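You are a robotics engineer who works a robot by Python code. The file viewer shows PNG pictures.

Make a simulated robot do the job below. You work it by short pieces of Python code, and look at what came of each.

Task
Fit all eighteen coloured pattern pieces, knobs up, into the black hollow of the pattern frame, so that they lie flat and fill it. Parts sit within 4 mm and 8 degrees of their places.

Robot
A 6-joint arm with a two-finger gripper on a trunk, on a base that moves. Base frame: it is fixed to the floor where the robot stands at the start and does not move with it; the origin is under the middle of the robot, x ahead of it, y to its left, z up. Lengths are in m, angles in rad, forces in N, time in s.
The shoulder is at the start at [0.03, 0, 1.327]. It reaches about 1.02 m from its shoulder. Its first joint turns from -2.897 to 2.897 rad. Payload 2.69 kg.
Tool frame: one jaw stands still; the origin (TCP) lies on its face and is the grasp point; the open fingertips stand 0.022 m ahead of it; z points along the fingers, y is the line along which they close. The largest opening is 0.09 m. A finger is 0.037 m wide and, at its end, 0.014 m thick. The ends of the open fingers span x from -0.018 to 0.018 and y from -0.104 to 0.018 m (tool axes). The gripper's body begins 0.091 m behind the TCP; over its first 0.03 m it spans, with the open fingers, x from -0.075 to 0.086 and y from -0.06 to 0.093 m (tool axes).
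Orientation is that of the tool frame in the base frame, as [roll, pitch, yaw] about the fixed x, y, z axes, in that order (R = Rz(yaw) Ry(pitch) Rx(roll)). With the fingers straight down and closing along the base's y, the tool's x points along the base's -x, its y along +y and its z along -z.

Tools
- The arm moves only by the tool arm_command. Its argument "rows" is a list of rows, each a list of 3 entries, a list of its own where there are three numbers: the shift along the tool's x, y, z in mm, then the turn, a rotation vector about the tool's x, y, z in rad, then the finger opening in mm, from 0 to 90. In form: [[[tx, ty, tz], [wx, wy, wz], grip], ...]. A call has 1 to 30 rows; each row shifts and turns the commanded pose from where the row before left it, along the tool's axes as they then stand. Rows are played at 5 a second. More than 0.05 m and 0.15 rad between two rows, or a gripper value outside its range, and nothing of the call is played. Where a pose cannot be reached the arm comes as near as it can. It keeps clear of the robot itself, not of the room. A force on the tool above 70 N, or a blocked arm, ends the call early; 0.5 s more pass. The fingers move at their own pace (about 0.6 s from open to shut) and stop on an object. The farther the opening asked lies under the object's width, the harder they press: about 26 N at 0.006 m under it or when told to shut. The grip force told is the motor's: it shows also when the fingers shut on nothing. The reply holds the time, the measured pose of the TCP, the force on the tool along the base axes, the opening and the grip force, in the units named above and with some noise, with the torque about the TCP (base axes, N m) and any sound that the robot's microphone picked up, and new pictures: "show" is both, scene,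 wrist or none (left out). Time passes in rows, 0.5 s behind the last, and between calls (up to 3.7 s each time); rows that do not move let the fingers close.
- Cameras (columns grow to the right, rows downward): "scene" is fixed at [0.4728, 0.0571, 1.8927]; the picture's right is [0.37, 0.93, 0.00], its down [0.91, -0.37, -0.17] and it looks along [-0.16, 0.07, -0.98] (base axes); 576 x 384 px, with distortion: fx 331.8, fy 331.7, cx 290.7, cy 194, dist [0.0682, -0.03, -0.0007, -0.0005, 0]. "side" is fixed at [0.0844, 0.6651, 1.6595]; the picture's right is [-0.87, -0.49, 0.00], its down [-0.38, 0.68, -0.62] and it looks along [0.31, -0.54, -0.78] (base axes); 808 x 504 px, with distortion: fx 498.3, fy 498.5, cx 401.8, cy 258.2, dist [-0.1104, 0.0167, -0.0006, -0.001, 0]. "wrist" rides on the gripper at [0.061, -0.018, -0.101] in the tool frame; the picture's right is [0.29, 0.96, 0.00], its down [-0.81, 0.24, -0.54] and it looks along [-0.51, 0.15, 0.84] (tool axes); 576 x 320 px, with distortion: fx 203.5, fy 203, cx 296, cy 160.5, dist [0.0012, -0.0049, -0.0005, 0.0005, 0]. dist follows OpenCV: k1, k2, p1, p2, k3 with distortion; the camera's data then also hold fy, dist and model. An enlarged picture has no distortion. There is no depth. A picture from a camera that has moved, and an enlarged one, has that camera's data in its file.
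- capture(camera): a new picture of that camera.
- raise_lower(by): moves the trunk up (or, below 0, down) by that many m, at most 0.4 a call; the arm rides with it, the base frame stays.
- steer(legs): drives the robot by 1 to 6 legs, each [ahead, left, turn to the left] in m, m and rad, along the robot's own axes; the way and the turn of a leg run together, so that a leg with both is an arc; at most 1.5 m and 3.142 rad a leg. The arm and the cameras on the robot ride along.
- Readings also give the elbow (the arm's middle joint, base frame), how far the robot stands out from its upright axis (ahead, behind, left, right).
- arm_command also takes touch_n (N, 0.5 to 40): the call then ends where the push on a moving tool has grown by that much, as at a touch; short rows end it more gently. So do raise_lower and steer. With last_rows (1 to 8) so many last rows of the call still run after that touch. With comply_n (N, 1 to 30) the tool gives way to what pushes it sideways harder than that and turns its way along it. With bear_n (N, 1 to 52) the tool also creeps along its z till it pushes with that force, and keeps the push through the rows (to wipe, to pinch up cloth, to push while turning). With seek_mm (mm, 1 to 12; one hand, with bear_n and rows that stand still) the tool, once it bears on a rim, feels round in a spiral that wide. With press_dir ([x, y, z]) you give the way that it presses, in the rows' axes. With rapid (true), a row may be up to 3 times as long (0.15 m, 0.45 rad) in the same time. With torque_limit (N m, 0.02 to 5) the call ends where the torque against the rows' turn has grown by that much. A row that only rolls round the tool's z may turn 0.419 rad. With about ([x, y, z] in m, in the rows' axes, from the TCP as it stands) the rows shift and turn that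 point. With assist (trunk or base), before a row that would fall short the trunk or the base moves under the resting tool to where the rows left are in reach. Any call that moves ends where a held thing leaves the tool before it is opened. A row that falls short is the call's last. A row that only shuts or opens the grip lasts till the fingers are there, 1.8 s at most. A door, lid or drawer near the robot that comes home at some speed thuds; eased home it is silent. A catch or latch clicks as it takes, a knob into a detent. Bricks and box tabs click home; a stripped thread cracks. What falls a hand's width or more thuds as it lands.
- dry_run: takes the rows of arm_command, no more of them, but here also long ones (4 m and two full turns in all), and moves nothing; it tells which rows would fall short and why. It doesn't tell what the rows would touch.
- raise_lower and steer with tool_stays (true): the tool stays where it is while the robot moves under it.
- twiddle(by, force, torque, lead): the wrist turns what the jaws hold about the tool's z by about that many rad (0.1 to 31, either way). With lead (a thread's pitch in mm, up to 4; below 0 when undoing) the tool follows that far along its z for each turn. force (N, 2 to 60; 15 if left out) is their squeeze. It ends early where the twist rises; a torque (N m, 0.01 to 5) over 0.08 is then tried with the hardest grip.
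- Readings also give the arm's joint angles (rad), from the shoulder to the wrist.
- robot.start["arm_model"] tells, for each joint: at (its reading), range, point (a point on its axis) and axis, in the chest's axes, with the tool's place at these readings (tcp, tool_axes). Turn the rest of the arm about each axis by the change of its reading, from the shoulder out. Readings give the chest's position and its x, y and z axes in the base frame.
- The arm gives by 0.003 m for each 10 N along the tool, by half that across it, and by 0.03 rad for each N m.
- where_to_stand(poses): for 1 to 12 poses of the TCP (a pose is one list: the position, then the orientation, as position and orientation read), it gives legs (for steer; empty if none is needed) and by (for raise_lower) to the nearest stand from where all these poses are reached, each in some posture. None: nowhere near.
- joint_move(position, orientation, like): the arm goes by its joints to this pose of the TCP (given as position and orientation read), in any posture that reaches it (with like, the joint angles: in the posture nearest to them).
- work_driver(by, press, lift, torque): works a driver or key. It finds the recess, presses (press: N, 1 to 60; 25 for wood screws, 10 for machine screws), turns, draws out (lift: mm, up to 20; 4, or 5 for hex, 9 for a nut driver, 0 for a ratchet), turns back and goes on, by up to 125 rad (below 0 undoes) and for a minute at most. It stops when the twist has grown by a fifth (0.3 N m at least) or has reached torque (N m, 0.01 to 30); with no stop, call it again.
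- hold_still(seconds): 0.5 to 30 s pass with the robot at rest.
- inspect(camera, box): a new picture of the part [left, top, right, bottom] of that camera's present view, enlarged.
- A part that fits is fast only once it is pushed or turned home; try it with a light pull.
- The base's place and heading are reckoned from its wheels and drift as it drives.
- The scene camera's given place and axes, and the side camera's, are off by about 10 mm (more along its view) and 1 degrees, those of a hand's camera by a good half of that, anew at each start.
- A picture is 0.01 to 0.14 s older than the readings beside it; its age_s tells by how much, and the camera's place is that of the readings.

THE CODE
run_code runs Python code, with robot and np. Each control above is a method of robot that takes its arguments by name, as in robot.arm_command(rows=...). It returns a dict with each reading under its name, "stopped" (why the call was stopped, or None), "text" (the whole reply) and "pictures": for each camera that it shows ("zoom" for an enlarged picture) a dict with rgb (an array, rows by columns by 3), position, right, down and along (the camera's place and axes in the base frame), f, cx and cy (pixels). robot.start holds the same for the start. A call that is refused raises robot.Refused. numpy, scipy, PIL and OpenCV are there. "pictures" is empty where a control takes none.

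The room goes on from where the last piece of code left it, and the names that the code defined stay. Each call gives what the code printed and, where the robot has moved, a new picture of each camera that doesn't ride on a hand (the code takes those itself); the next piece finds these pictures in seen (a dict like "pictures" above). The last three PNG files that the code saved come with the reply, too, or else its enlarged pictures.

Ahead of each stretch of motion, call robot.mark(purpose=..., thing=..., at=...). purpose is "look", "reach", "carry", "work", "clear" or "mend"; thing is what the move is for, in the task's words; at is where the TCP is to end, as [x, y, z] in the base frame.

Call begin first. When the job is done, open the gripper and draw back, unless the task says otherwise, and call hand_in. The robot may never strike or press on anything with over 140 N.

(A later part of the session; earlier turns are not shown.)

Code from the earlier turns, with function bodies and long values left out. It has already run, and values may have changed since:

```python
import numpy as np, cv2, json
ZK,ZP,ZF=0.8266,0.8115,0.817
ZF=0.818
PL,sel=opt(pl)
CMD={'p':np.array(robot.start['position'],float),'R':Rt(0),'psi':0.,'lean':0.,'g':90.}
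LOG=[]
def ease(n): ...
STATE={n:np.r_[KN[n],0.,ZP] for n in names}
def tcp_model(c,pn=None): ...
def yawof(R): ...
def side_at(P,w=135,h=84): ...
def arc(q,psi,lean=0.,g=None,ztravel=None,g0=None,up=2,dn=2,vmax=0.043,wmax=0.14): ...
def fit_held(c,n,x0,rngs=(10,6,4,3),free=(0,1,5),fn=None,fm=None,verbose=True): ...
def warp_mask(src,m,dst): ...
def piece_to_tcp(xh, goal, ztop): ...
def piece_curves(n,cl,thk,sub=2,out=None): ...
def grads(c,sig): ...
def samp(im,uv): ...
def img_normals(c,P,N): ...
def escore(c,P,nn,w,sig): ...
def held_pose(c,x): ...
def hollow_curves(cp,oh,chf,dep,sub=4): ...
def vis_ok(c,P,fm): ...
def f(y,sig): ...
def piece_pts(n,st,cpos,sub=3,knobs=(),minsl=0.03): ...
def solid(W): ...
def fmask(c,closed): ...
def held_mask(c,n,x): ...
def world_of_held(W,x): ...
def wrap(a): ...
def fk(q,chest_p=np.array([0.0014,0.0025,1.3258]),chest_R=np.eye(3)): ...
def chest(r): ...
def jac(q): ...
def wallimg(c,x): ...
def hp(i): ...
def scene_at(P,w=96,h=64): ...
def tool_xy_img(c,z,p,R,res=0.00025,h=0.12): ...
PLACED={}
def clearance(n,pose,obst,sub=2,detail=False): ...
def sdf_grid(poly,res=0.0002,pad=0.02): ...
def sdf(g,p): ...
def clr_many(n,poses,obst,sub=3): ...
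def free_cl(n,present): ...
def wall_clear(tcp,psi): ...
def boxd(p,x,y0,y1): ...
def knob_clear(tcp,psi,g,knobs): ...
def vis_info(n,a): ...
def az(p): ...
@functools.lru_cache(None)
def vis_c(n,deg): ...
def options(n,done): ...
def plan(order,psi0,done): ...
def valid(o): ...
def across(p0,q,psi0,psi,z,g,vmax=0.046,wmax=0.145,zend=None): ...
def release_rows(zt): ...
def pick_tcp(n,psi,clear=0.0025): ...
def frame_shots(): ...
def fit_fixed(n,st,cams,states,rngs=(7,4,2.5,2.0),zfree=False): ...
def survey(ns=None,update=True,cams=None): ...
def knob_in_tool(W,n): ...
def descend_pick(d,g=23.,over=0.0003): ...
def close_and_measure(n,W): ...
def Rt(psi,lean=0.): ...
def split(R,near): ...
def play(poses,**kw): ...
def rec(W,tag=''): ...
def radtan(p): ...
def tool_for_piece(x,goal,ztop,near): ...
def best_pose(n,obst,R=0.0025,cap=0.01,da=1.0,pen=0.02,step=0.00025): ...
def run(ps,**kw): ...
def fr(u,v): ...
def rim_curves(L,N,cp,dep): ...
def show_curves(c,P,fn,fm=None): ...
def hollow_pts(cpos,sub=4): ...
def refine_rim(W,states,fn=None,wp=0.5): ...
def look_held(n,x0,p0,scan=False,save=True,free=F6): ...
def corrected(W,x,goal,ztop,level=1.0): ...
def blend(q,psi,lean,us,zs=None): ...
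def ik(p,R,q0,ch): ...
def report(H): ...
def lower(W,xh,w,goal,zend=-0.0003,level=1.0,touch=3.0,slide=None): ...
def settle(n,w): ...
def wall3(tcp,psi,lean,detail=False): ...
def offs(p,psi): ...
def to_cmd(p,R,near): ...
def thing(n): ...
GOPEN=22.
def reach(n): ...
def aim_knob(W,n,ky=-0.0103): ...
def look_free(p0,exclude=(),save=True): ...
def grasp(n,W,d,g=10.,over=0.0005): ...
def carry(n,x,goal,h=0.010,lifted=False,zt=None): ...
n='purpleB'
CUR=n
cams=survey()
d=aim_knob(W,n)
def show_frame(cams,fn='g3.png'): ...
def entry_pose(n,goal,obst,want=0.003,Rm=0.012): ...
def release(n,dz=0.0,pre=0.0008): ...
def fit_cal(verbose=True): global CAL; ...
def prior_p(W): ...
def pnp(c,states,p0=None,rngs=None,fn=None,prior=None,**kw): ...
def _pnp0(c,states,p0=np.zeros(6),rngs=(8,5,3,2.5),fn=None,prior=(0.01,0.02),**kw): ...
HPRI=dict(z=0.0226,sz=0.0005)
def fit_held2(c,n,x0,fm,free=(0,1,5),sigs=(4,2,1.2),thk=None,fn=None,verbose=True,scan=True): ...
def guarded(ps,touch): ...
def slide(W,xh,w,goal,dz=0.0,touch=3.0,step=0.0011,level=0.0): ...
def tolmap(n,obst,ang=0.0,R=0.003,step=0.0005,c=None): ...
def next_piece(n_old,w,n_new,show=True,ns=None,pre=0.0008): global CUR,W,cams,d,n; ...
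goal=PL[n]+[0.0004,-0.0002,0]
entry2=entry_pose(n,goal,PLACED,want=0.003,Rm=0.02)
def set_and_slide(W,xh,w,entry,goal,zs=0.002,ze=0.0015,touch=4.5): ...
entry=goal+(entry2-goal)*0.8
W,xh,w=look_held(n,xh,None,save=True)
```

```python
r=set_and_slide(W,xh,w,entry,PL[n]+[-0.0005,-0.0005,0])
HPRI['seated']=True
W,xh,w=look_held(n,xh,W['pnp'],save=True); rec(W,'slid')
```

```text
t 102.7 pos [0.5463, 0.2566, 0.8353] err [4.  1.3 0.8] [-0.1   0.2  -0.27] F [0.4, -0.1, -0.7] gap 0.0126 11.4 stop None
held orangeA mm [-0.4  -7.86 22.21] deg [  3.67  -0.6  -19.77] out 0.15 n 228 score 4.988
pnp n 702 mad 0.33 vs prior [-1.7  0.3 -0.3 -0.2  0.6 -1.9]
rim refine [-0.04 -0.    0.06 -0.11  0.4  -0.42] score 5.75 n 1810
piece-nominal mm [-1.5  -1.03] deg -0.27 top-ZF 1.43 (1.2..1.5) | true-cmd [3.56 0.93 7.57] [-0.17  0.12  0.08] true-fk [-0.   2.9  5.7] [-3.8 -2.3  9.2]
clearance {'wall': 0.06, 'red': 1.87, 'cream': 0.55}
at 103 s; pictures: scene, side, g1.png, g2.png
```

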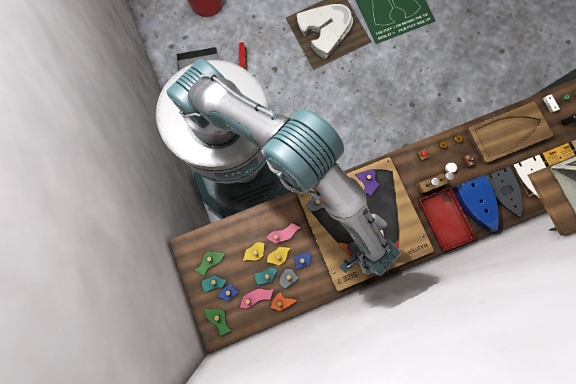

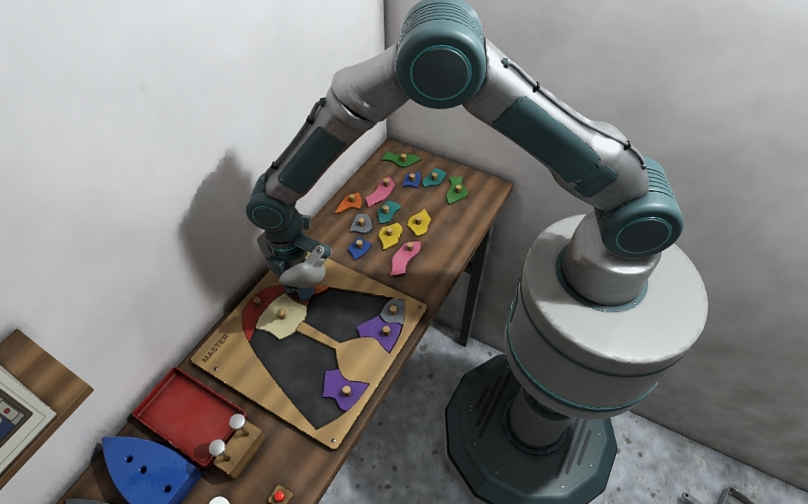

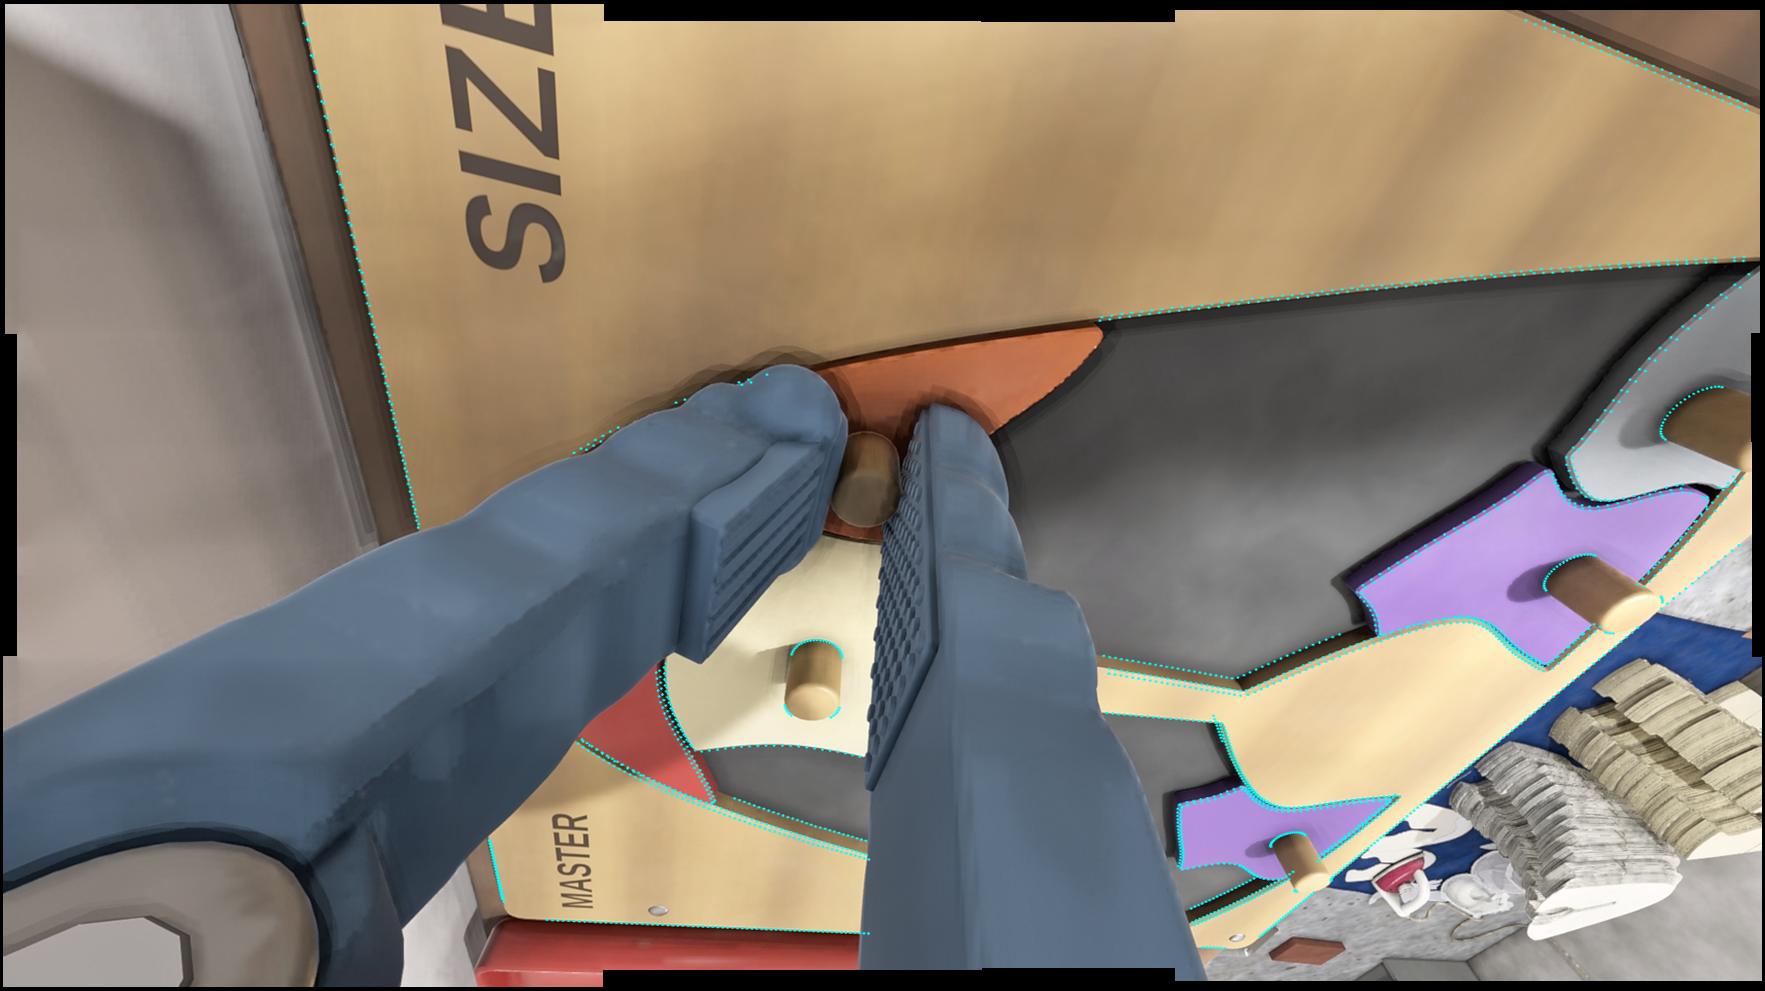

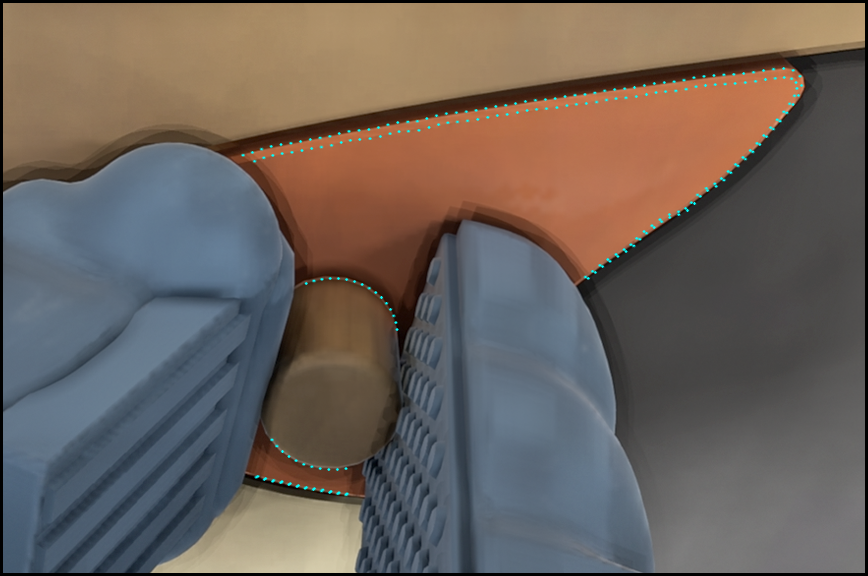

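```python
r=slide(W,xh,w,PL[n]+[0.0006,-0.0001,0],dz=-0.0006,touch=4.0)
W,xh,w=look_held(n,xh,W['pnp'],save=False); rec(W,'slid2')
```

```text
t 103.6 pos [0.5478, 0.2568, 0.8361] err [3.4 0.6 2.2] [-0.04  0.26 -0.09] F [-0.4, 1.4, 0.1] gap 0.0126 11.8 stop None
held orangeA mm [-0.21 -7.96 21.97] deg [  3.27  -0.59 -19.79] out 0.07 n 227 score 4.791
pnp n 702 mad 0.32 vs prior [-1.3 -0.2  0.1  0.6  1.1 -0.9]
rim refine [-0.02  0.06  0.05  0.18  0.39 -0.34] score 5.7 n 1816
piece-nominal mm [ 0.22 -0.44] deg 0.2 top-ZF 2.21 (2.1..2.4) | true-cmd [3.08 0.78 8.72] [-0.21  0.16  0.3 ] true-fk [-0.5  2.5  5.1] [-5.2 -1.6  8.7]
clearance {'wall': -0.15, 'red': 0.32, 'cream': 0.35}
at 104 s; pictures: scene, side, 1243_zoom.png, 1244_zoom.png, 1245_zoom.png
```

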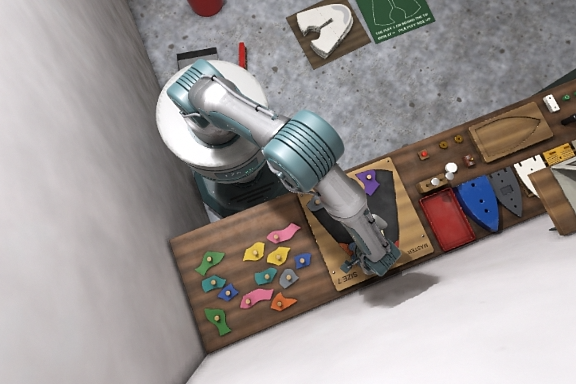

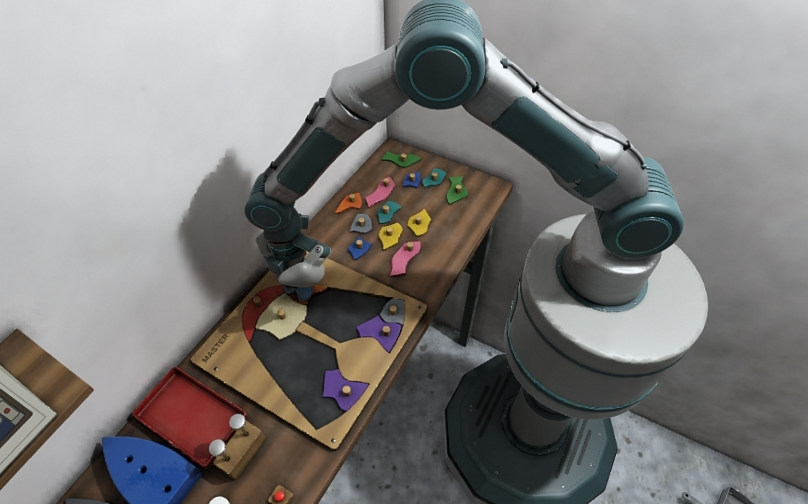

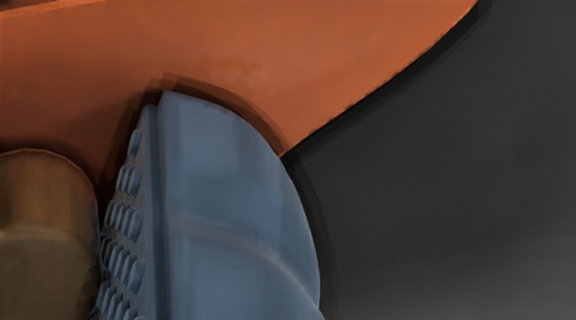

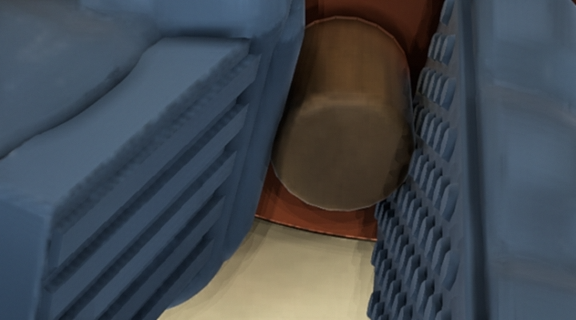

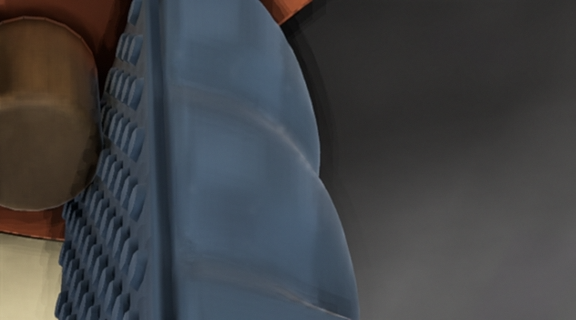

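```python
next_piece('orangeA',w,'orangeB',pre=0.0001)
tolmap('orangeB',PLACED)
```

```text
t 105.6 pos [0.5471, 0.2561, 0.8589] err [ 4.6 -0.2  0.9] [-0.15  0.32 -0.09] F [0.0, 0.0, 0.1] gap 0.0179 0.1 stop None
rows 13 wall 13.8 every row is in reach
t 109.0 pos [0.6045, -0.0197, 0.8455] err [1.4 0.7 0.2] [ 0.14  0.05 -0.18] F [0.4, -0.7, -0.5] gap 0.0222 0.1 stop None
greyA    off [-0.64 -1.06] -0.14 moved [ 0.02 -0.01] 0.06 z -0.25 [0.69, 0.9]
purpleA  off [0.73 0.49] 0.48 moved [0.03 0.  ] 0.03 z -0.09 [0.89, 0.73]
red      off [ 0.73 -0.31] -0.21 moved [-0.01  0.  ] 0.06 z 0.18 [0.44, 0.56]
purpleB  off [-0.69  0.35] 0.13 moved [ 0.01 -0.  ] -0.01 z -0.32 [0.9, 0.92]
cream    off [ 0.17 -0.28] -0.04 moved [0.   0.13] 0.07 z -0.42 [0.9, 0.99]
orangeA  off [ 0.27 -0.33] 0.07 moved [0.06 0.11] -0.13 z -0.26 [0.51, 0.71]
pnp n 1076 mad 0.33 vs prior [-1.8  1.7  0.5 -0.8  0.5 -0.5]
true-cmd [2.71 0.95 6.44] [0.07 0.1  0.24] true-fk [2.53 3.59 5.96] [-4.7  1.5  7.4]
to go [ -0.1   -0.98 -17.3 ] tilt [-2.86  0.02]
   y: -3.0 -2.5 -2.0 -1.5 -1.0 -0.5  0.0  0.5  1.0  1.5  2.0  2.5  3.0
-3.0     .    .    .    .    .    . -0.1  0.4  0.7  0.2 -0.3    .    .
-2.5     .    .    .    .    .    .  0.0  0.5  0.5  0.0 -0.4    .    .
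-2.0     .    .    .    .    . -0.4  0.1  0.6  0.3 -0.1    .    .    .
-1.5     .    .    .    .    . -0.3  0.2  0.6  0.2 -0.3    .    .    .
-1.0     .    .    .    .    . -0.2  0.3  0.5  0.0    .    .    .    .
-0.5     .    .    .    .    . -0.1  0.4  0.3 -0.2    .    .    .    .
 0.0     .    .    .    . -0.4  0.1  0.5  0.1 -0.4    .    .    .    .
 0.5     .    .    .    .    .  0.0  0.3 -0.2    .    .    .    .    .
 1.0     .    .    .    .    . -0.2  0.1 -0.4    .    .    .    .    .
 1.5     .    .    .    .    . -0.3 -0.2    .    .    .    .    .    .
 2.0     .    .    .    .    .    .    .    .    .    .    .    .    .
 2.5     .    .    .    .    .    .    .    .    .    .    .    .    .
 3.0     .    .    .    .    .    .    .    .    .    .    .    .    .
at 109 s; pictures: scene, side, g3.png
```

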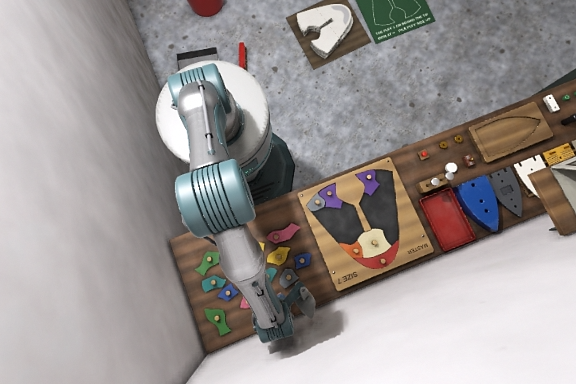

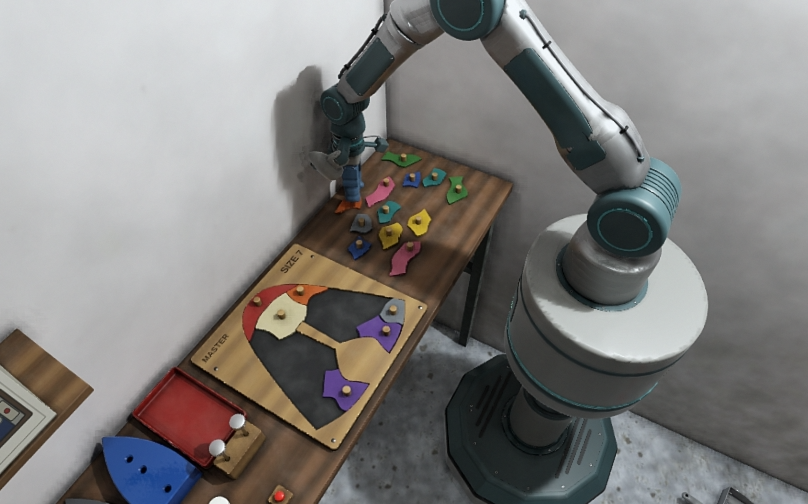

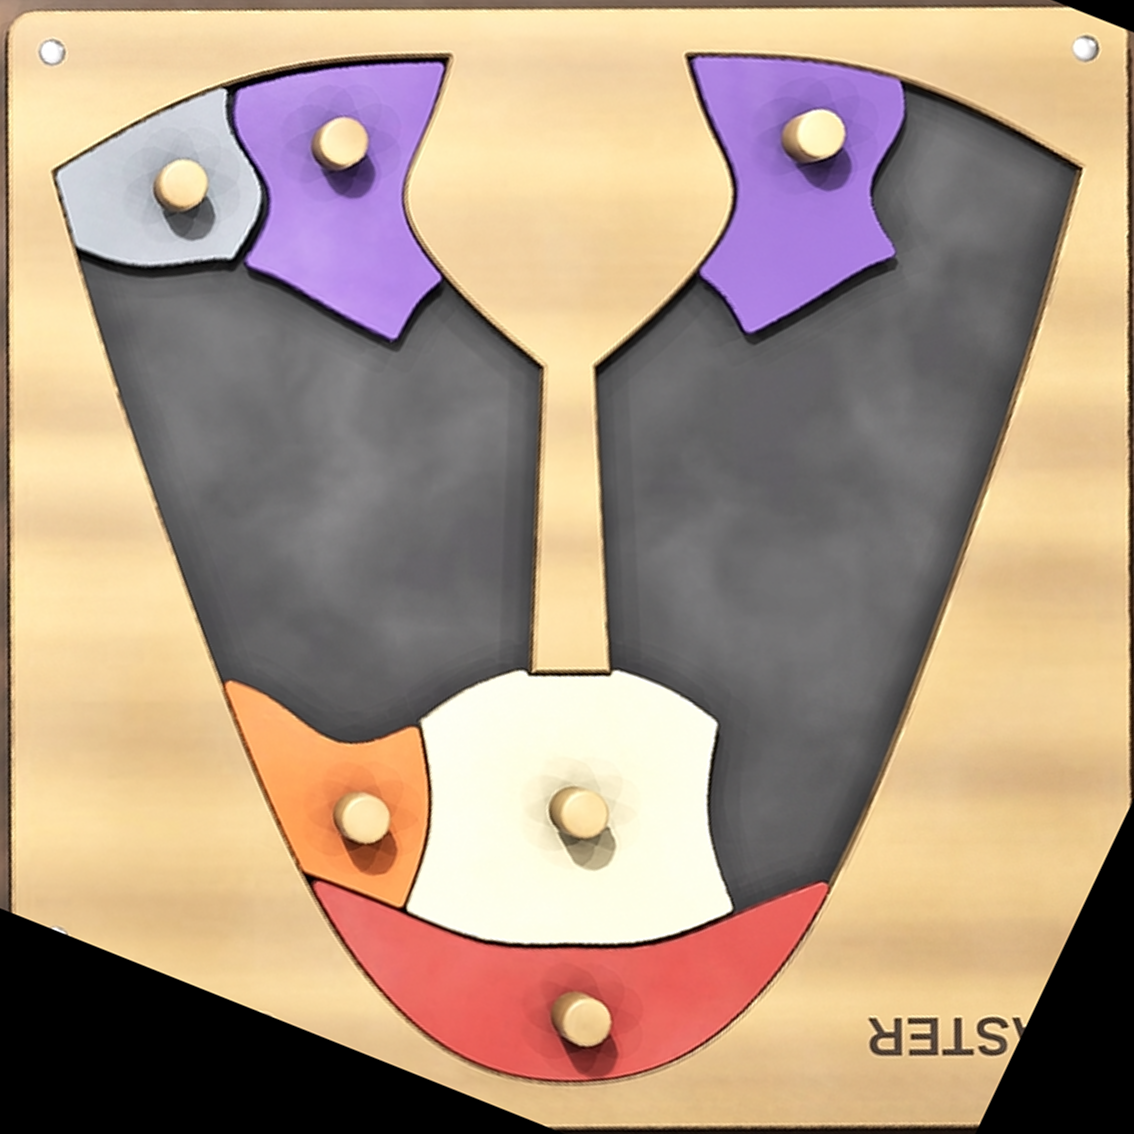

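```python
W,xh,w=grasp(n,W,d,over=0.0012)
assert 0.012<LOG[-1]['finger_gap']<0.0145
goal=PL[n]+[0.0007,-0.0002,0]
entry2=entry_pose(n,goal,PLACED,want=0.003,Rm=0.016)
print(clearance(n,entry2,PLACED,detail=True))
```

```text
t 110.6 pos [0.6059, -0.022, 0.8289] err [ 2.9 -0.6  2.1] [ 0.14  0.05 -0.18] F [0.5, 0.1, 0.2] gap 0.0222 0.0 stop None
pnp n 931 mad 0.33 vs prior [-0.6  0.9  1.   0.   1.6  0.5]
true-cmd [4.   1.29 8.55] [0.08 0.01 0.25] true-fk [1.28 4.24 5.17] [-4.3  3.1  7.2]
to go [-1.32 -0.34 -0.91] tilt [-2.82 -0.07]
Traceback (most recent call last):
  File "code90", line 1, in <module>
    W,xh,w=grasp(n,W,d,over=0.0012)
           ~~~~~^^^^^^^^^^^^^^^^^^^
  File "code67", line 9, in grasp
    assert -0.0007<d[2]<0.001,'not down'
           ^^^^^^^^^^^^^^^^^^
AssertionError: not down
at 111 s; pictures: scene, side, 1291_zoom.png, 1292_zoom.png, 1293_zoom.png
```

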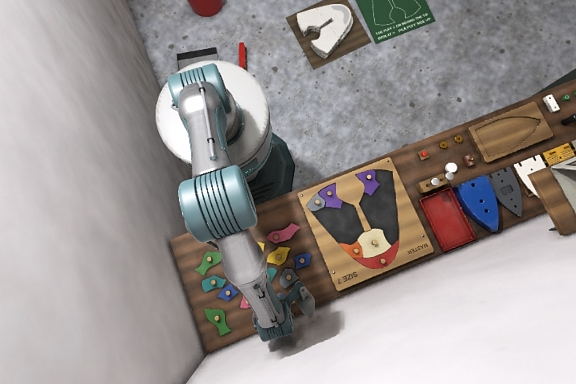

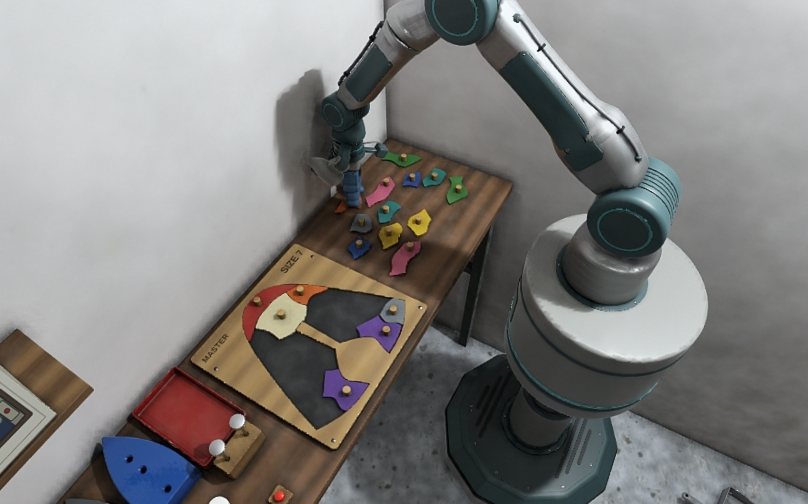

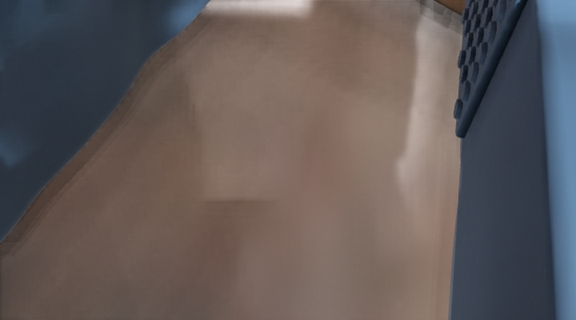

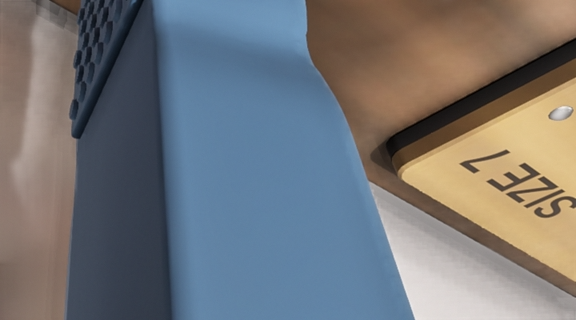

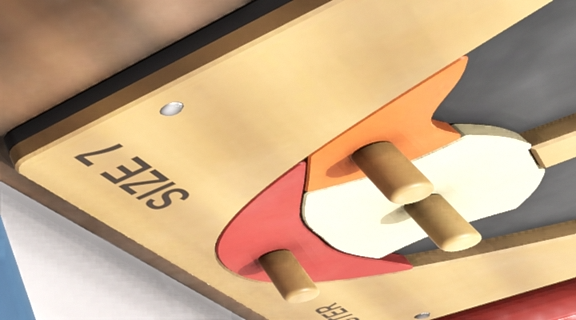

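```python
def finish_grasp(n,W,g=10.):
    d=aim_knob(W,n); psi=CMD['psi']; ln=CMD['lean']
    assert -0.0025<d[2]<0.001,'not down'
    pT,RT=tcp_model(W); k=RT.T@(np.r_[STATE[n][:2],ZP]-pT)
    if d[2]<-0.0005:
        p=CMD['p']+[0,0,d[2]-0.0002]; r=play([(p,psi,ln,GOPEN),(p,psi,ln,g)])
    else: r=play([(CMD['p'].copy(),psi,ln,g)])
    x0=np.r_[k[0],-0.008,0.023,np.radians(2.7),0,STATE[n][2]-yawof(RT)]
    W,x,w=look_held(n,x0,W['pnp'],save=False)
    print('on table: moved',((w[:2]-STATE[n][:2])*1000).round(2),np.degrees(wrap(w[2]-STATE[n][2])).round(2),'z',round((w[3]-ZP)*1000,2))
    return W,x,w
def grasp(n,W,d,g=10.,over=0.0005):
    p0=CMD['p'].copy(); psi=CMD['psi']; ln=CMD['lean']
    zc=(tcp_model(W)[0]-p0)[2]; over+=np.clip(0.0086-zc,0,0.002)*0.8      # the arm rides about 8.6 mm over its aim when it comes down
    dz=d[2]-over
    ps=[(p0+np.r_[d[:2],-0.003],psi,ln,GOPEN)]+[(p0+np.r_[d[:2],dz+h],psi,ln,GOPEN) for h in (0.012,0.007,0.003,0.0009,0)]
    zs=LOG[-1]['position'][2]-p0[2]
    r=play(ps,touch_n=4.0)
    if r['stopped']: CMD['p'][2]=r['position'][2]-max(zs,0.0015)
    W=look_free(W['pnp'],save=False); rec(W,'down')
    return finish_grasp(n,W,g)
W=look_free(None,save=False)
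W,xh,w=finish_grasp(n,W)
assert 0.012<LOG[-1]['finger_gap']<0.0145
goal=PL[n]+[0.0007,-0.0002,0]
entry2=entry_pose(n,goal,PLACED,want=0.003,Rm=0.016)
print(clearance(n,entry2,PLACED,detail=True))
```

```text
pnp n 931 mad 0.34 vs prior [-0.6  0.9  1.   0.   1.6  0.5]
true-cmd [4.   1.29 8.55] [0.08 0.01 0.25] true-fk [1.29 4.24 5.17] [-4.3  3.   7.2]
to go [-1.32 -0.34 -0.91] tilt [-2.82 -0.07]
t 111.5 pos [0.6066, -0.0217, 0.8271] err [ 3.6 -0.3  1.4] [ 0.24  0.23 -0.07] F [-0.2, -1.4, 2.8] gap 0.0132 14.9 stop None
held orangeB mm [-4.73 -7.65 23.28] deg [  2.43  -1.26 -25.23] out 0.17 n 169 score 4.434
pnp n 919 mad 0.31 vs prior [-1.5  1.6  0.8 -0.8  0.2  0.1]
rim refine [ 0.03  0.11 -0.14  0.27 -0.21 -0.29] score 5.37 n 2064
piece-nominal mm [  60.82 -409.55] deg -59.0 top-ZF -6.92 (-7.4..-5.8) | true-cmd [4.51 1.09 9.06] [0.14 0.19 0.26] true-fk [2.4 3.8 5.9] [-5.1  1.5  6.9]
on table: moved [0.35 2.44] 0.87 z -0.42
entry [-15.    4.5] 1.5 clear 2.35 goal clear 0.25
{'wall': 2.36, 'cream': 2.29}
at 112 s; pictures: scene, side, 1331_zoom.png, 1332_zoom.png, 1333_zoom.png
```

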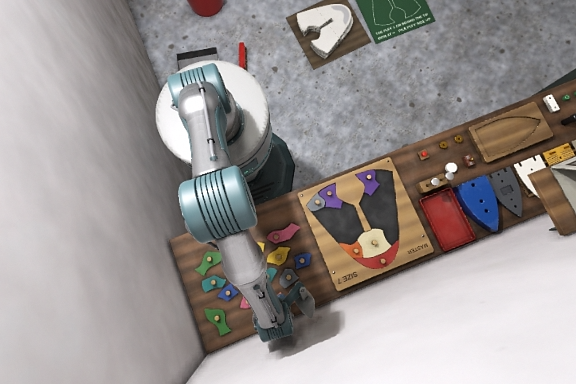

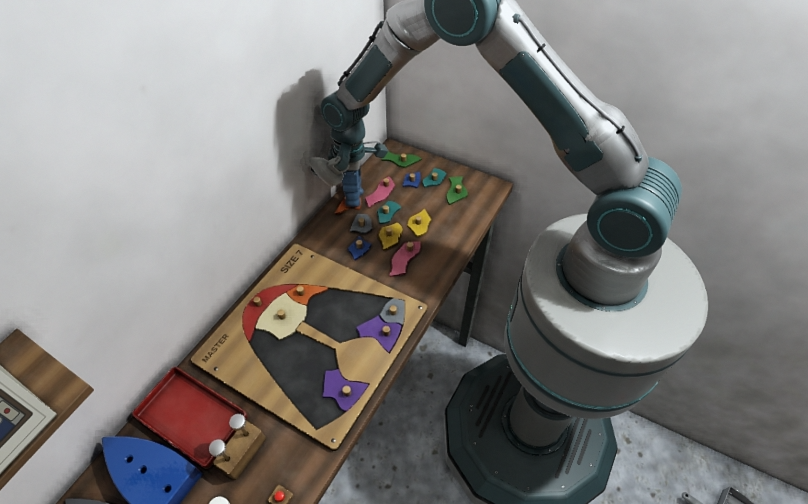

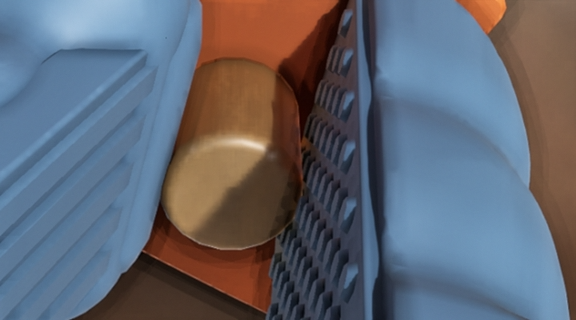

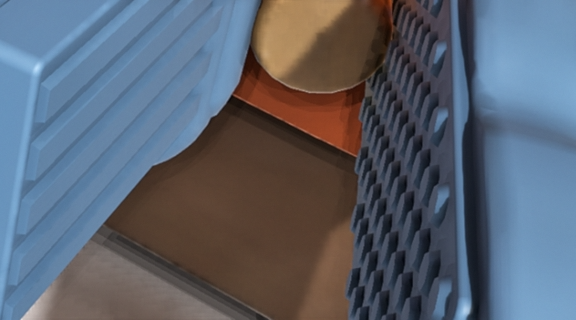

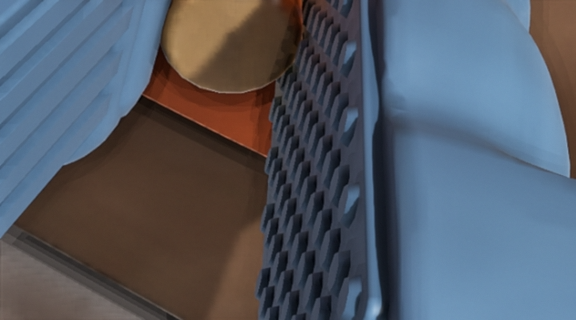

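```python
entry=entry2
xh[2]=0.0228; xh[3]=np.radians(3.2); xh[4]=np.radians(-0.5)
carry(n,xh,entry,h=0.011)
W,xh,w=look_held(n,xh,None,save=True); rec(W,'hover')
print('to entry',((entry-w[:3])[:2]*1000).round(2))
```

```text
rows 18 wall 9.8 every row is in reach
t 116.2 pos [0.5333, 0.3868, 0.8442] err [3.2 1.2 2.7] [ 0.19  0.16 -0.3 ] F [0.5, -0.3, 0.2] gap 0.0129 13.9 stop None
held orangeB mm [-4.66 -7.66 23.13] deg [  2.74  -1.01 -25.37] out 0.09 n 168 score 4.5
pnp n 518 mad 0.29 vs prior [-0.6 -1.1  0.3  0.2 -0.1  0.1]
rim refine [-0.34 -0.02  0.1  -0.13  1.14 -0.13] score 5.47 n 1523
piece-nominal mm [-14.84   4.42] deg 1.44 top-ZF 8.76 (8.3..9.6) | true-cmd [2.23 0.23 8.8 ] [ 0.03 -0.08  0.21] true-fk [-0.4  2.   4.3] [-4.7 -1.1  7.4]
clearance {'wall': 2.41, 'cream': 2.37}
to entry [ 0.54 -0.12]
at 116 s; pictures: scene, side, g1.png, g2.png
```

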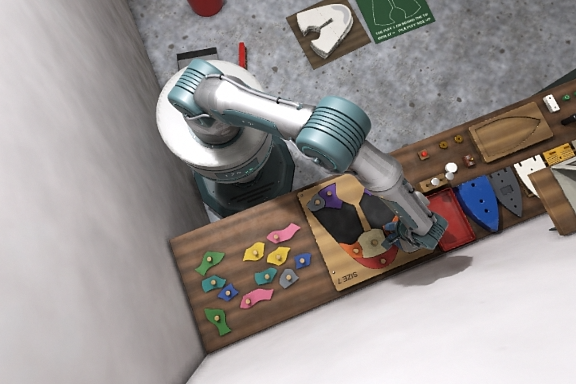

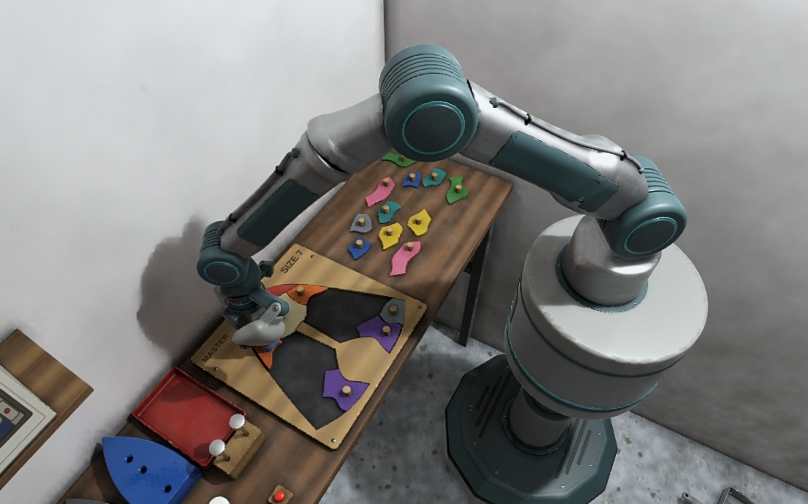

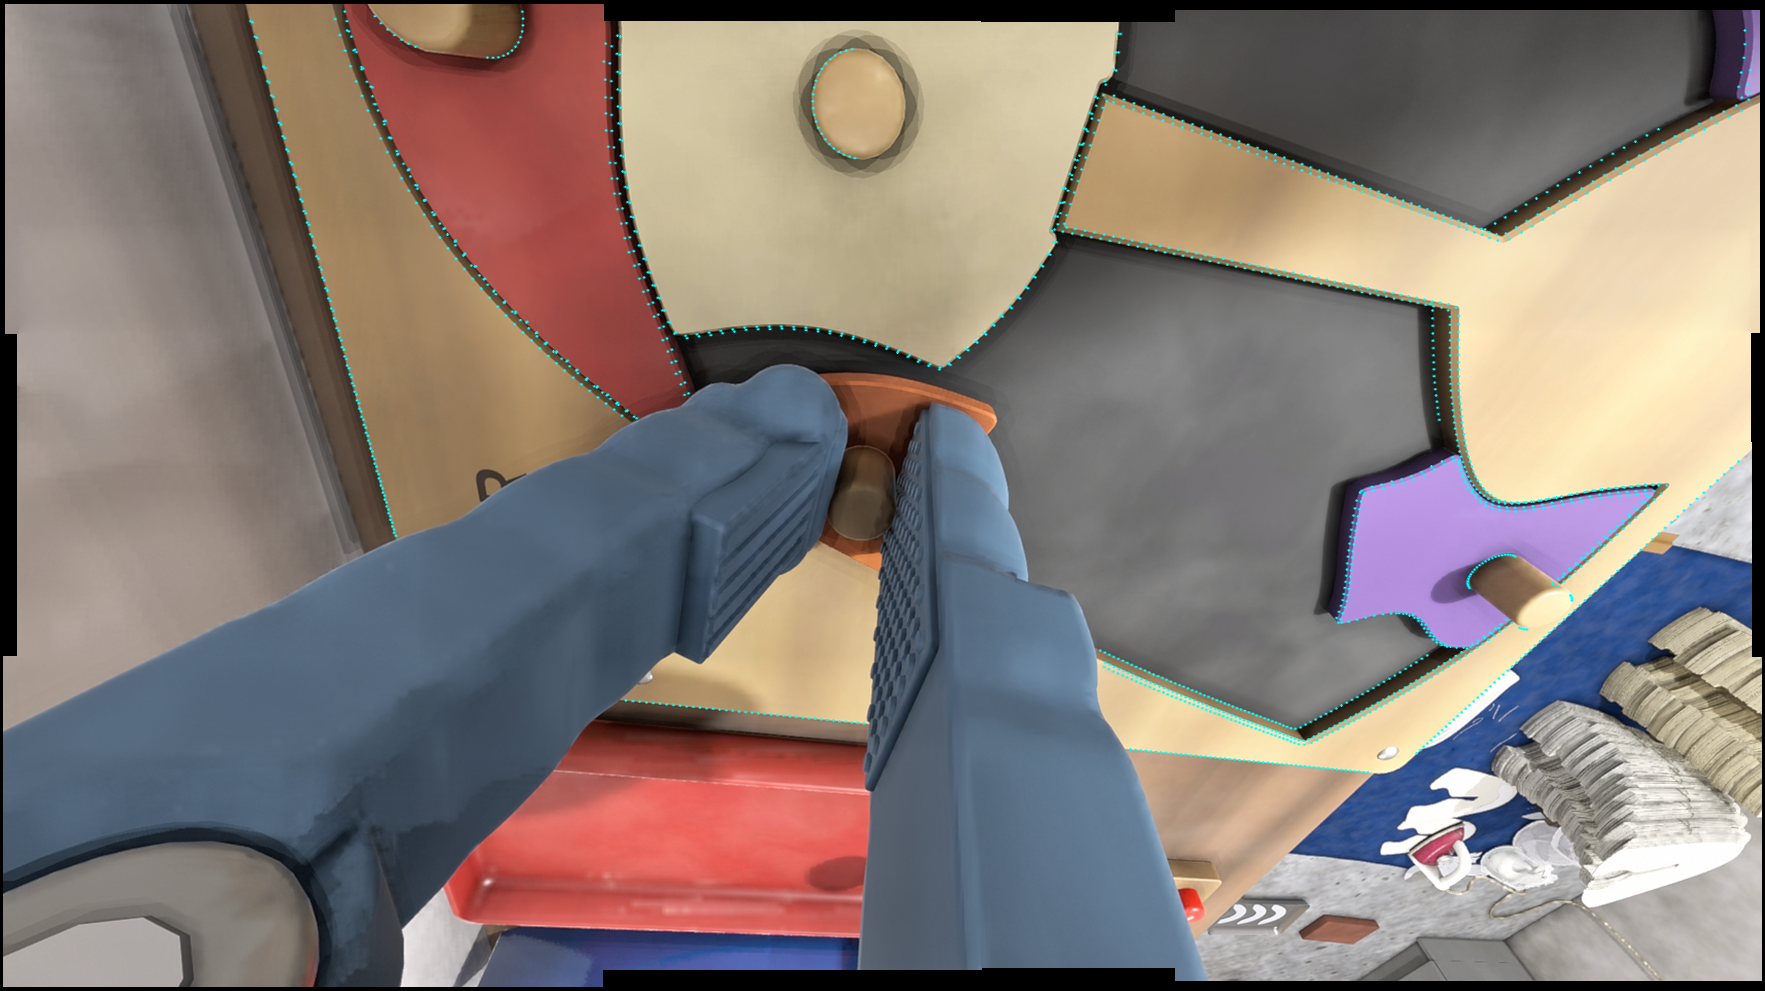

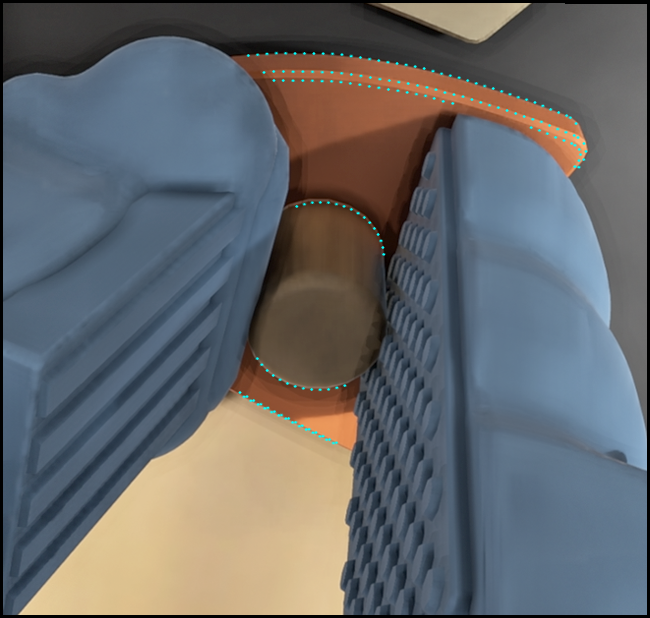

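```python
r=set_and_slide(W,xh,w,entry,PL[n]+[0.0004,0.0,0])
HPRI['seated']=True
W,xh,w=look_held(n,xh,W['pnp'],save=True); rec(W,'slid')
```

```text
t 118.7 pos [0.5479, 0.3823, 0.837] err [2.8 0.7 2.7] [ 0.3  -0.06 -0.16] F [0.7, 0.5, -0.6] gap 0.0129 14.7 stop None
held orangeB mm [-4.26 -7.82 22.67] deg [  3.31  -0.79 -25.62] out 0.16 n 129 score 4.411
pnp n 493 mad 0.25 vs prior [-0.3 -1.3 -0.   0.8  0.1  0.2]
rim refine [-0.51  0.02  0.11  0.2   1.7  -0.14] score 5.5 n 1500
piece-nominal mm [ 0.58 -0.88] deg -0.19 top-ZF 2.22 (1.6..2.6) | true-cmd [ 2.23 -0.27  9.04] [ 0.07 -0.16  0.27] true-fk [-0.5  1.7  4.3] [-5.8 -0.5  7.7]
clearance {'wall': 1.02, 'red': 0.97, 'cream': -0.41}
at 119 s; pictures: scene, side, g1.png, g2.png
```

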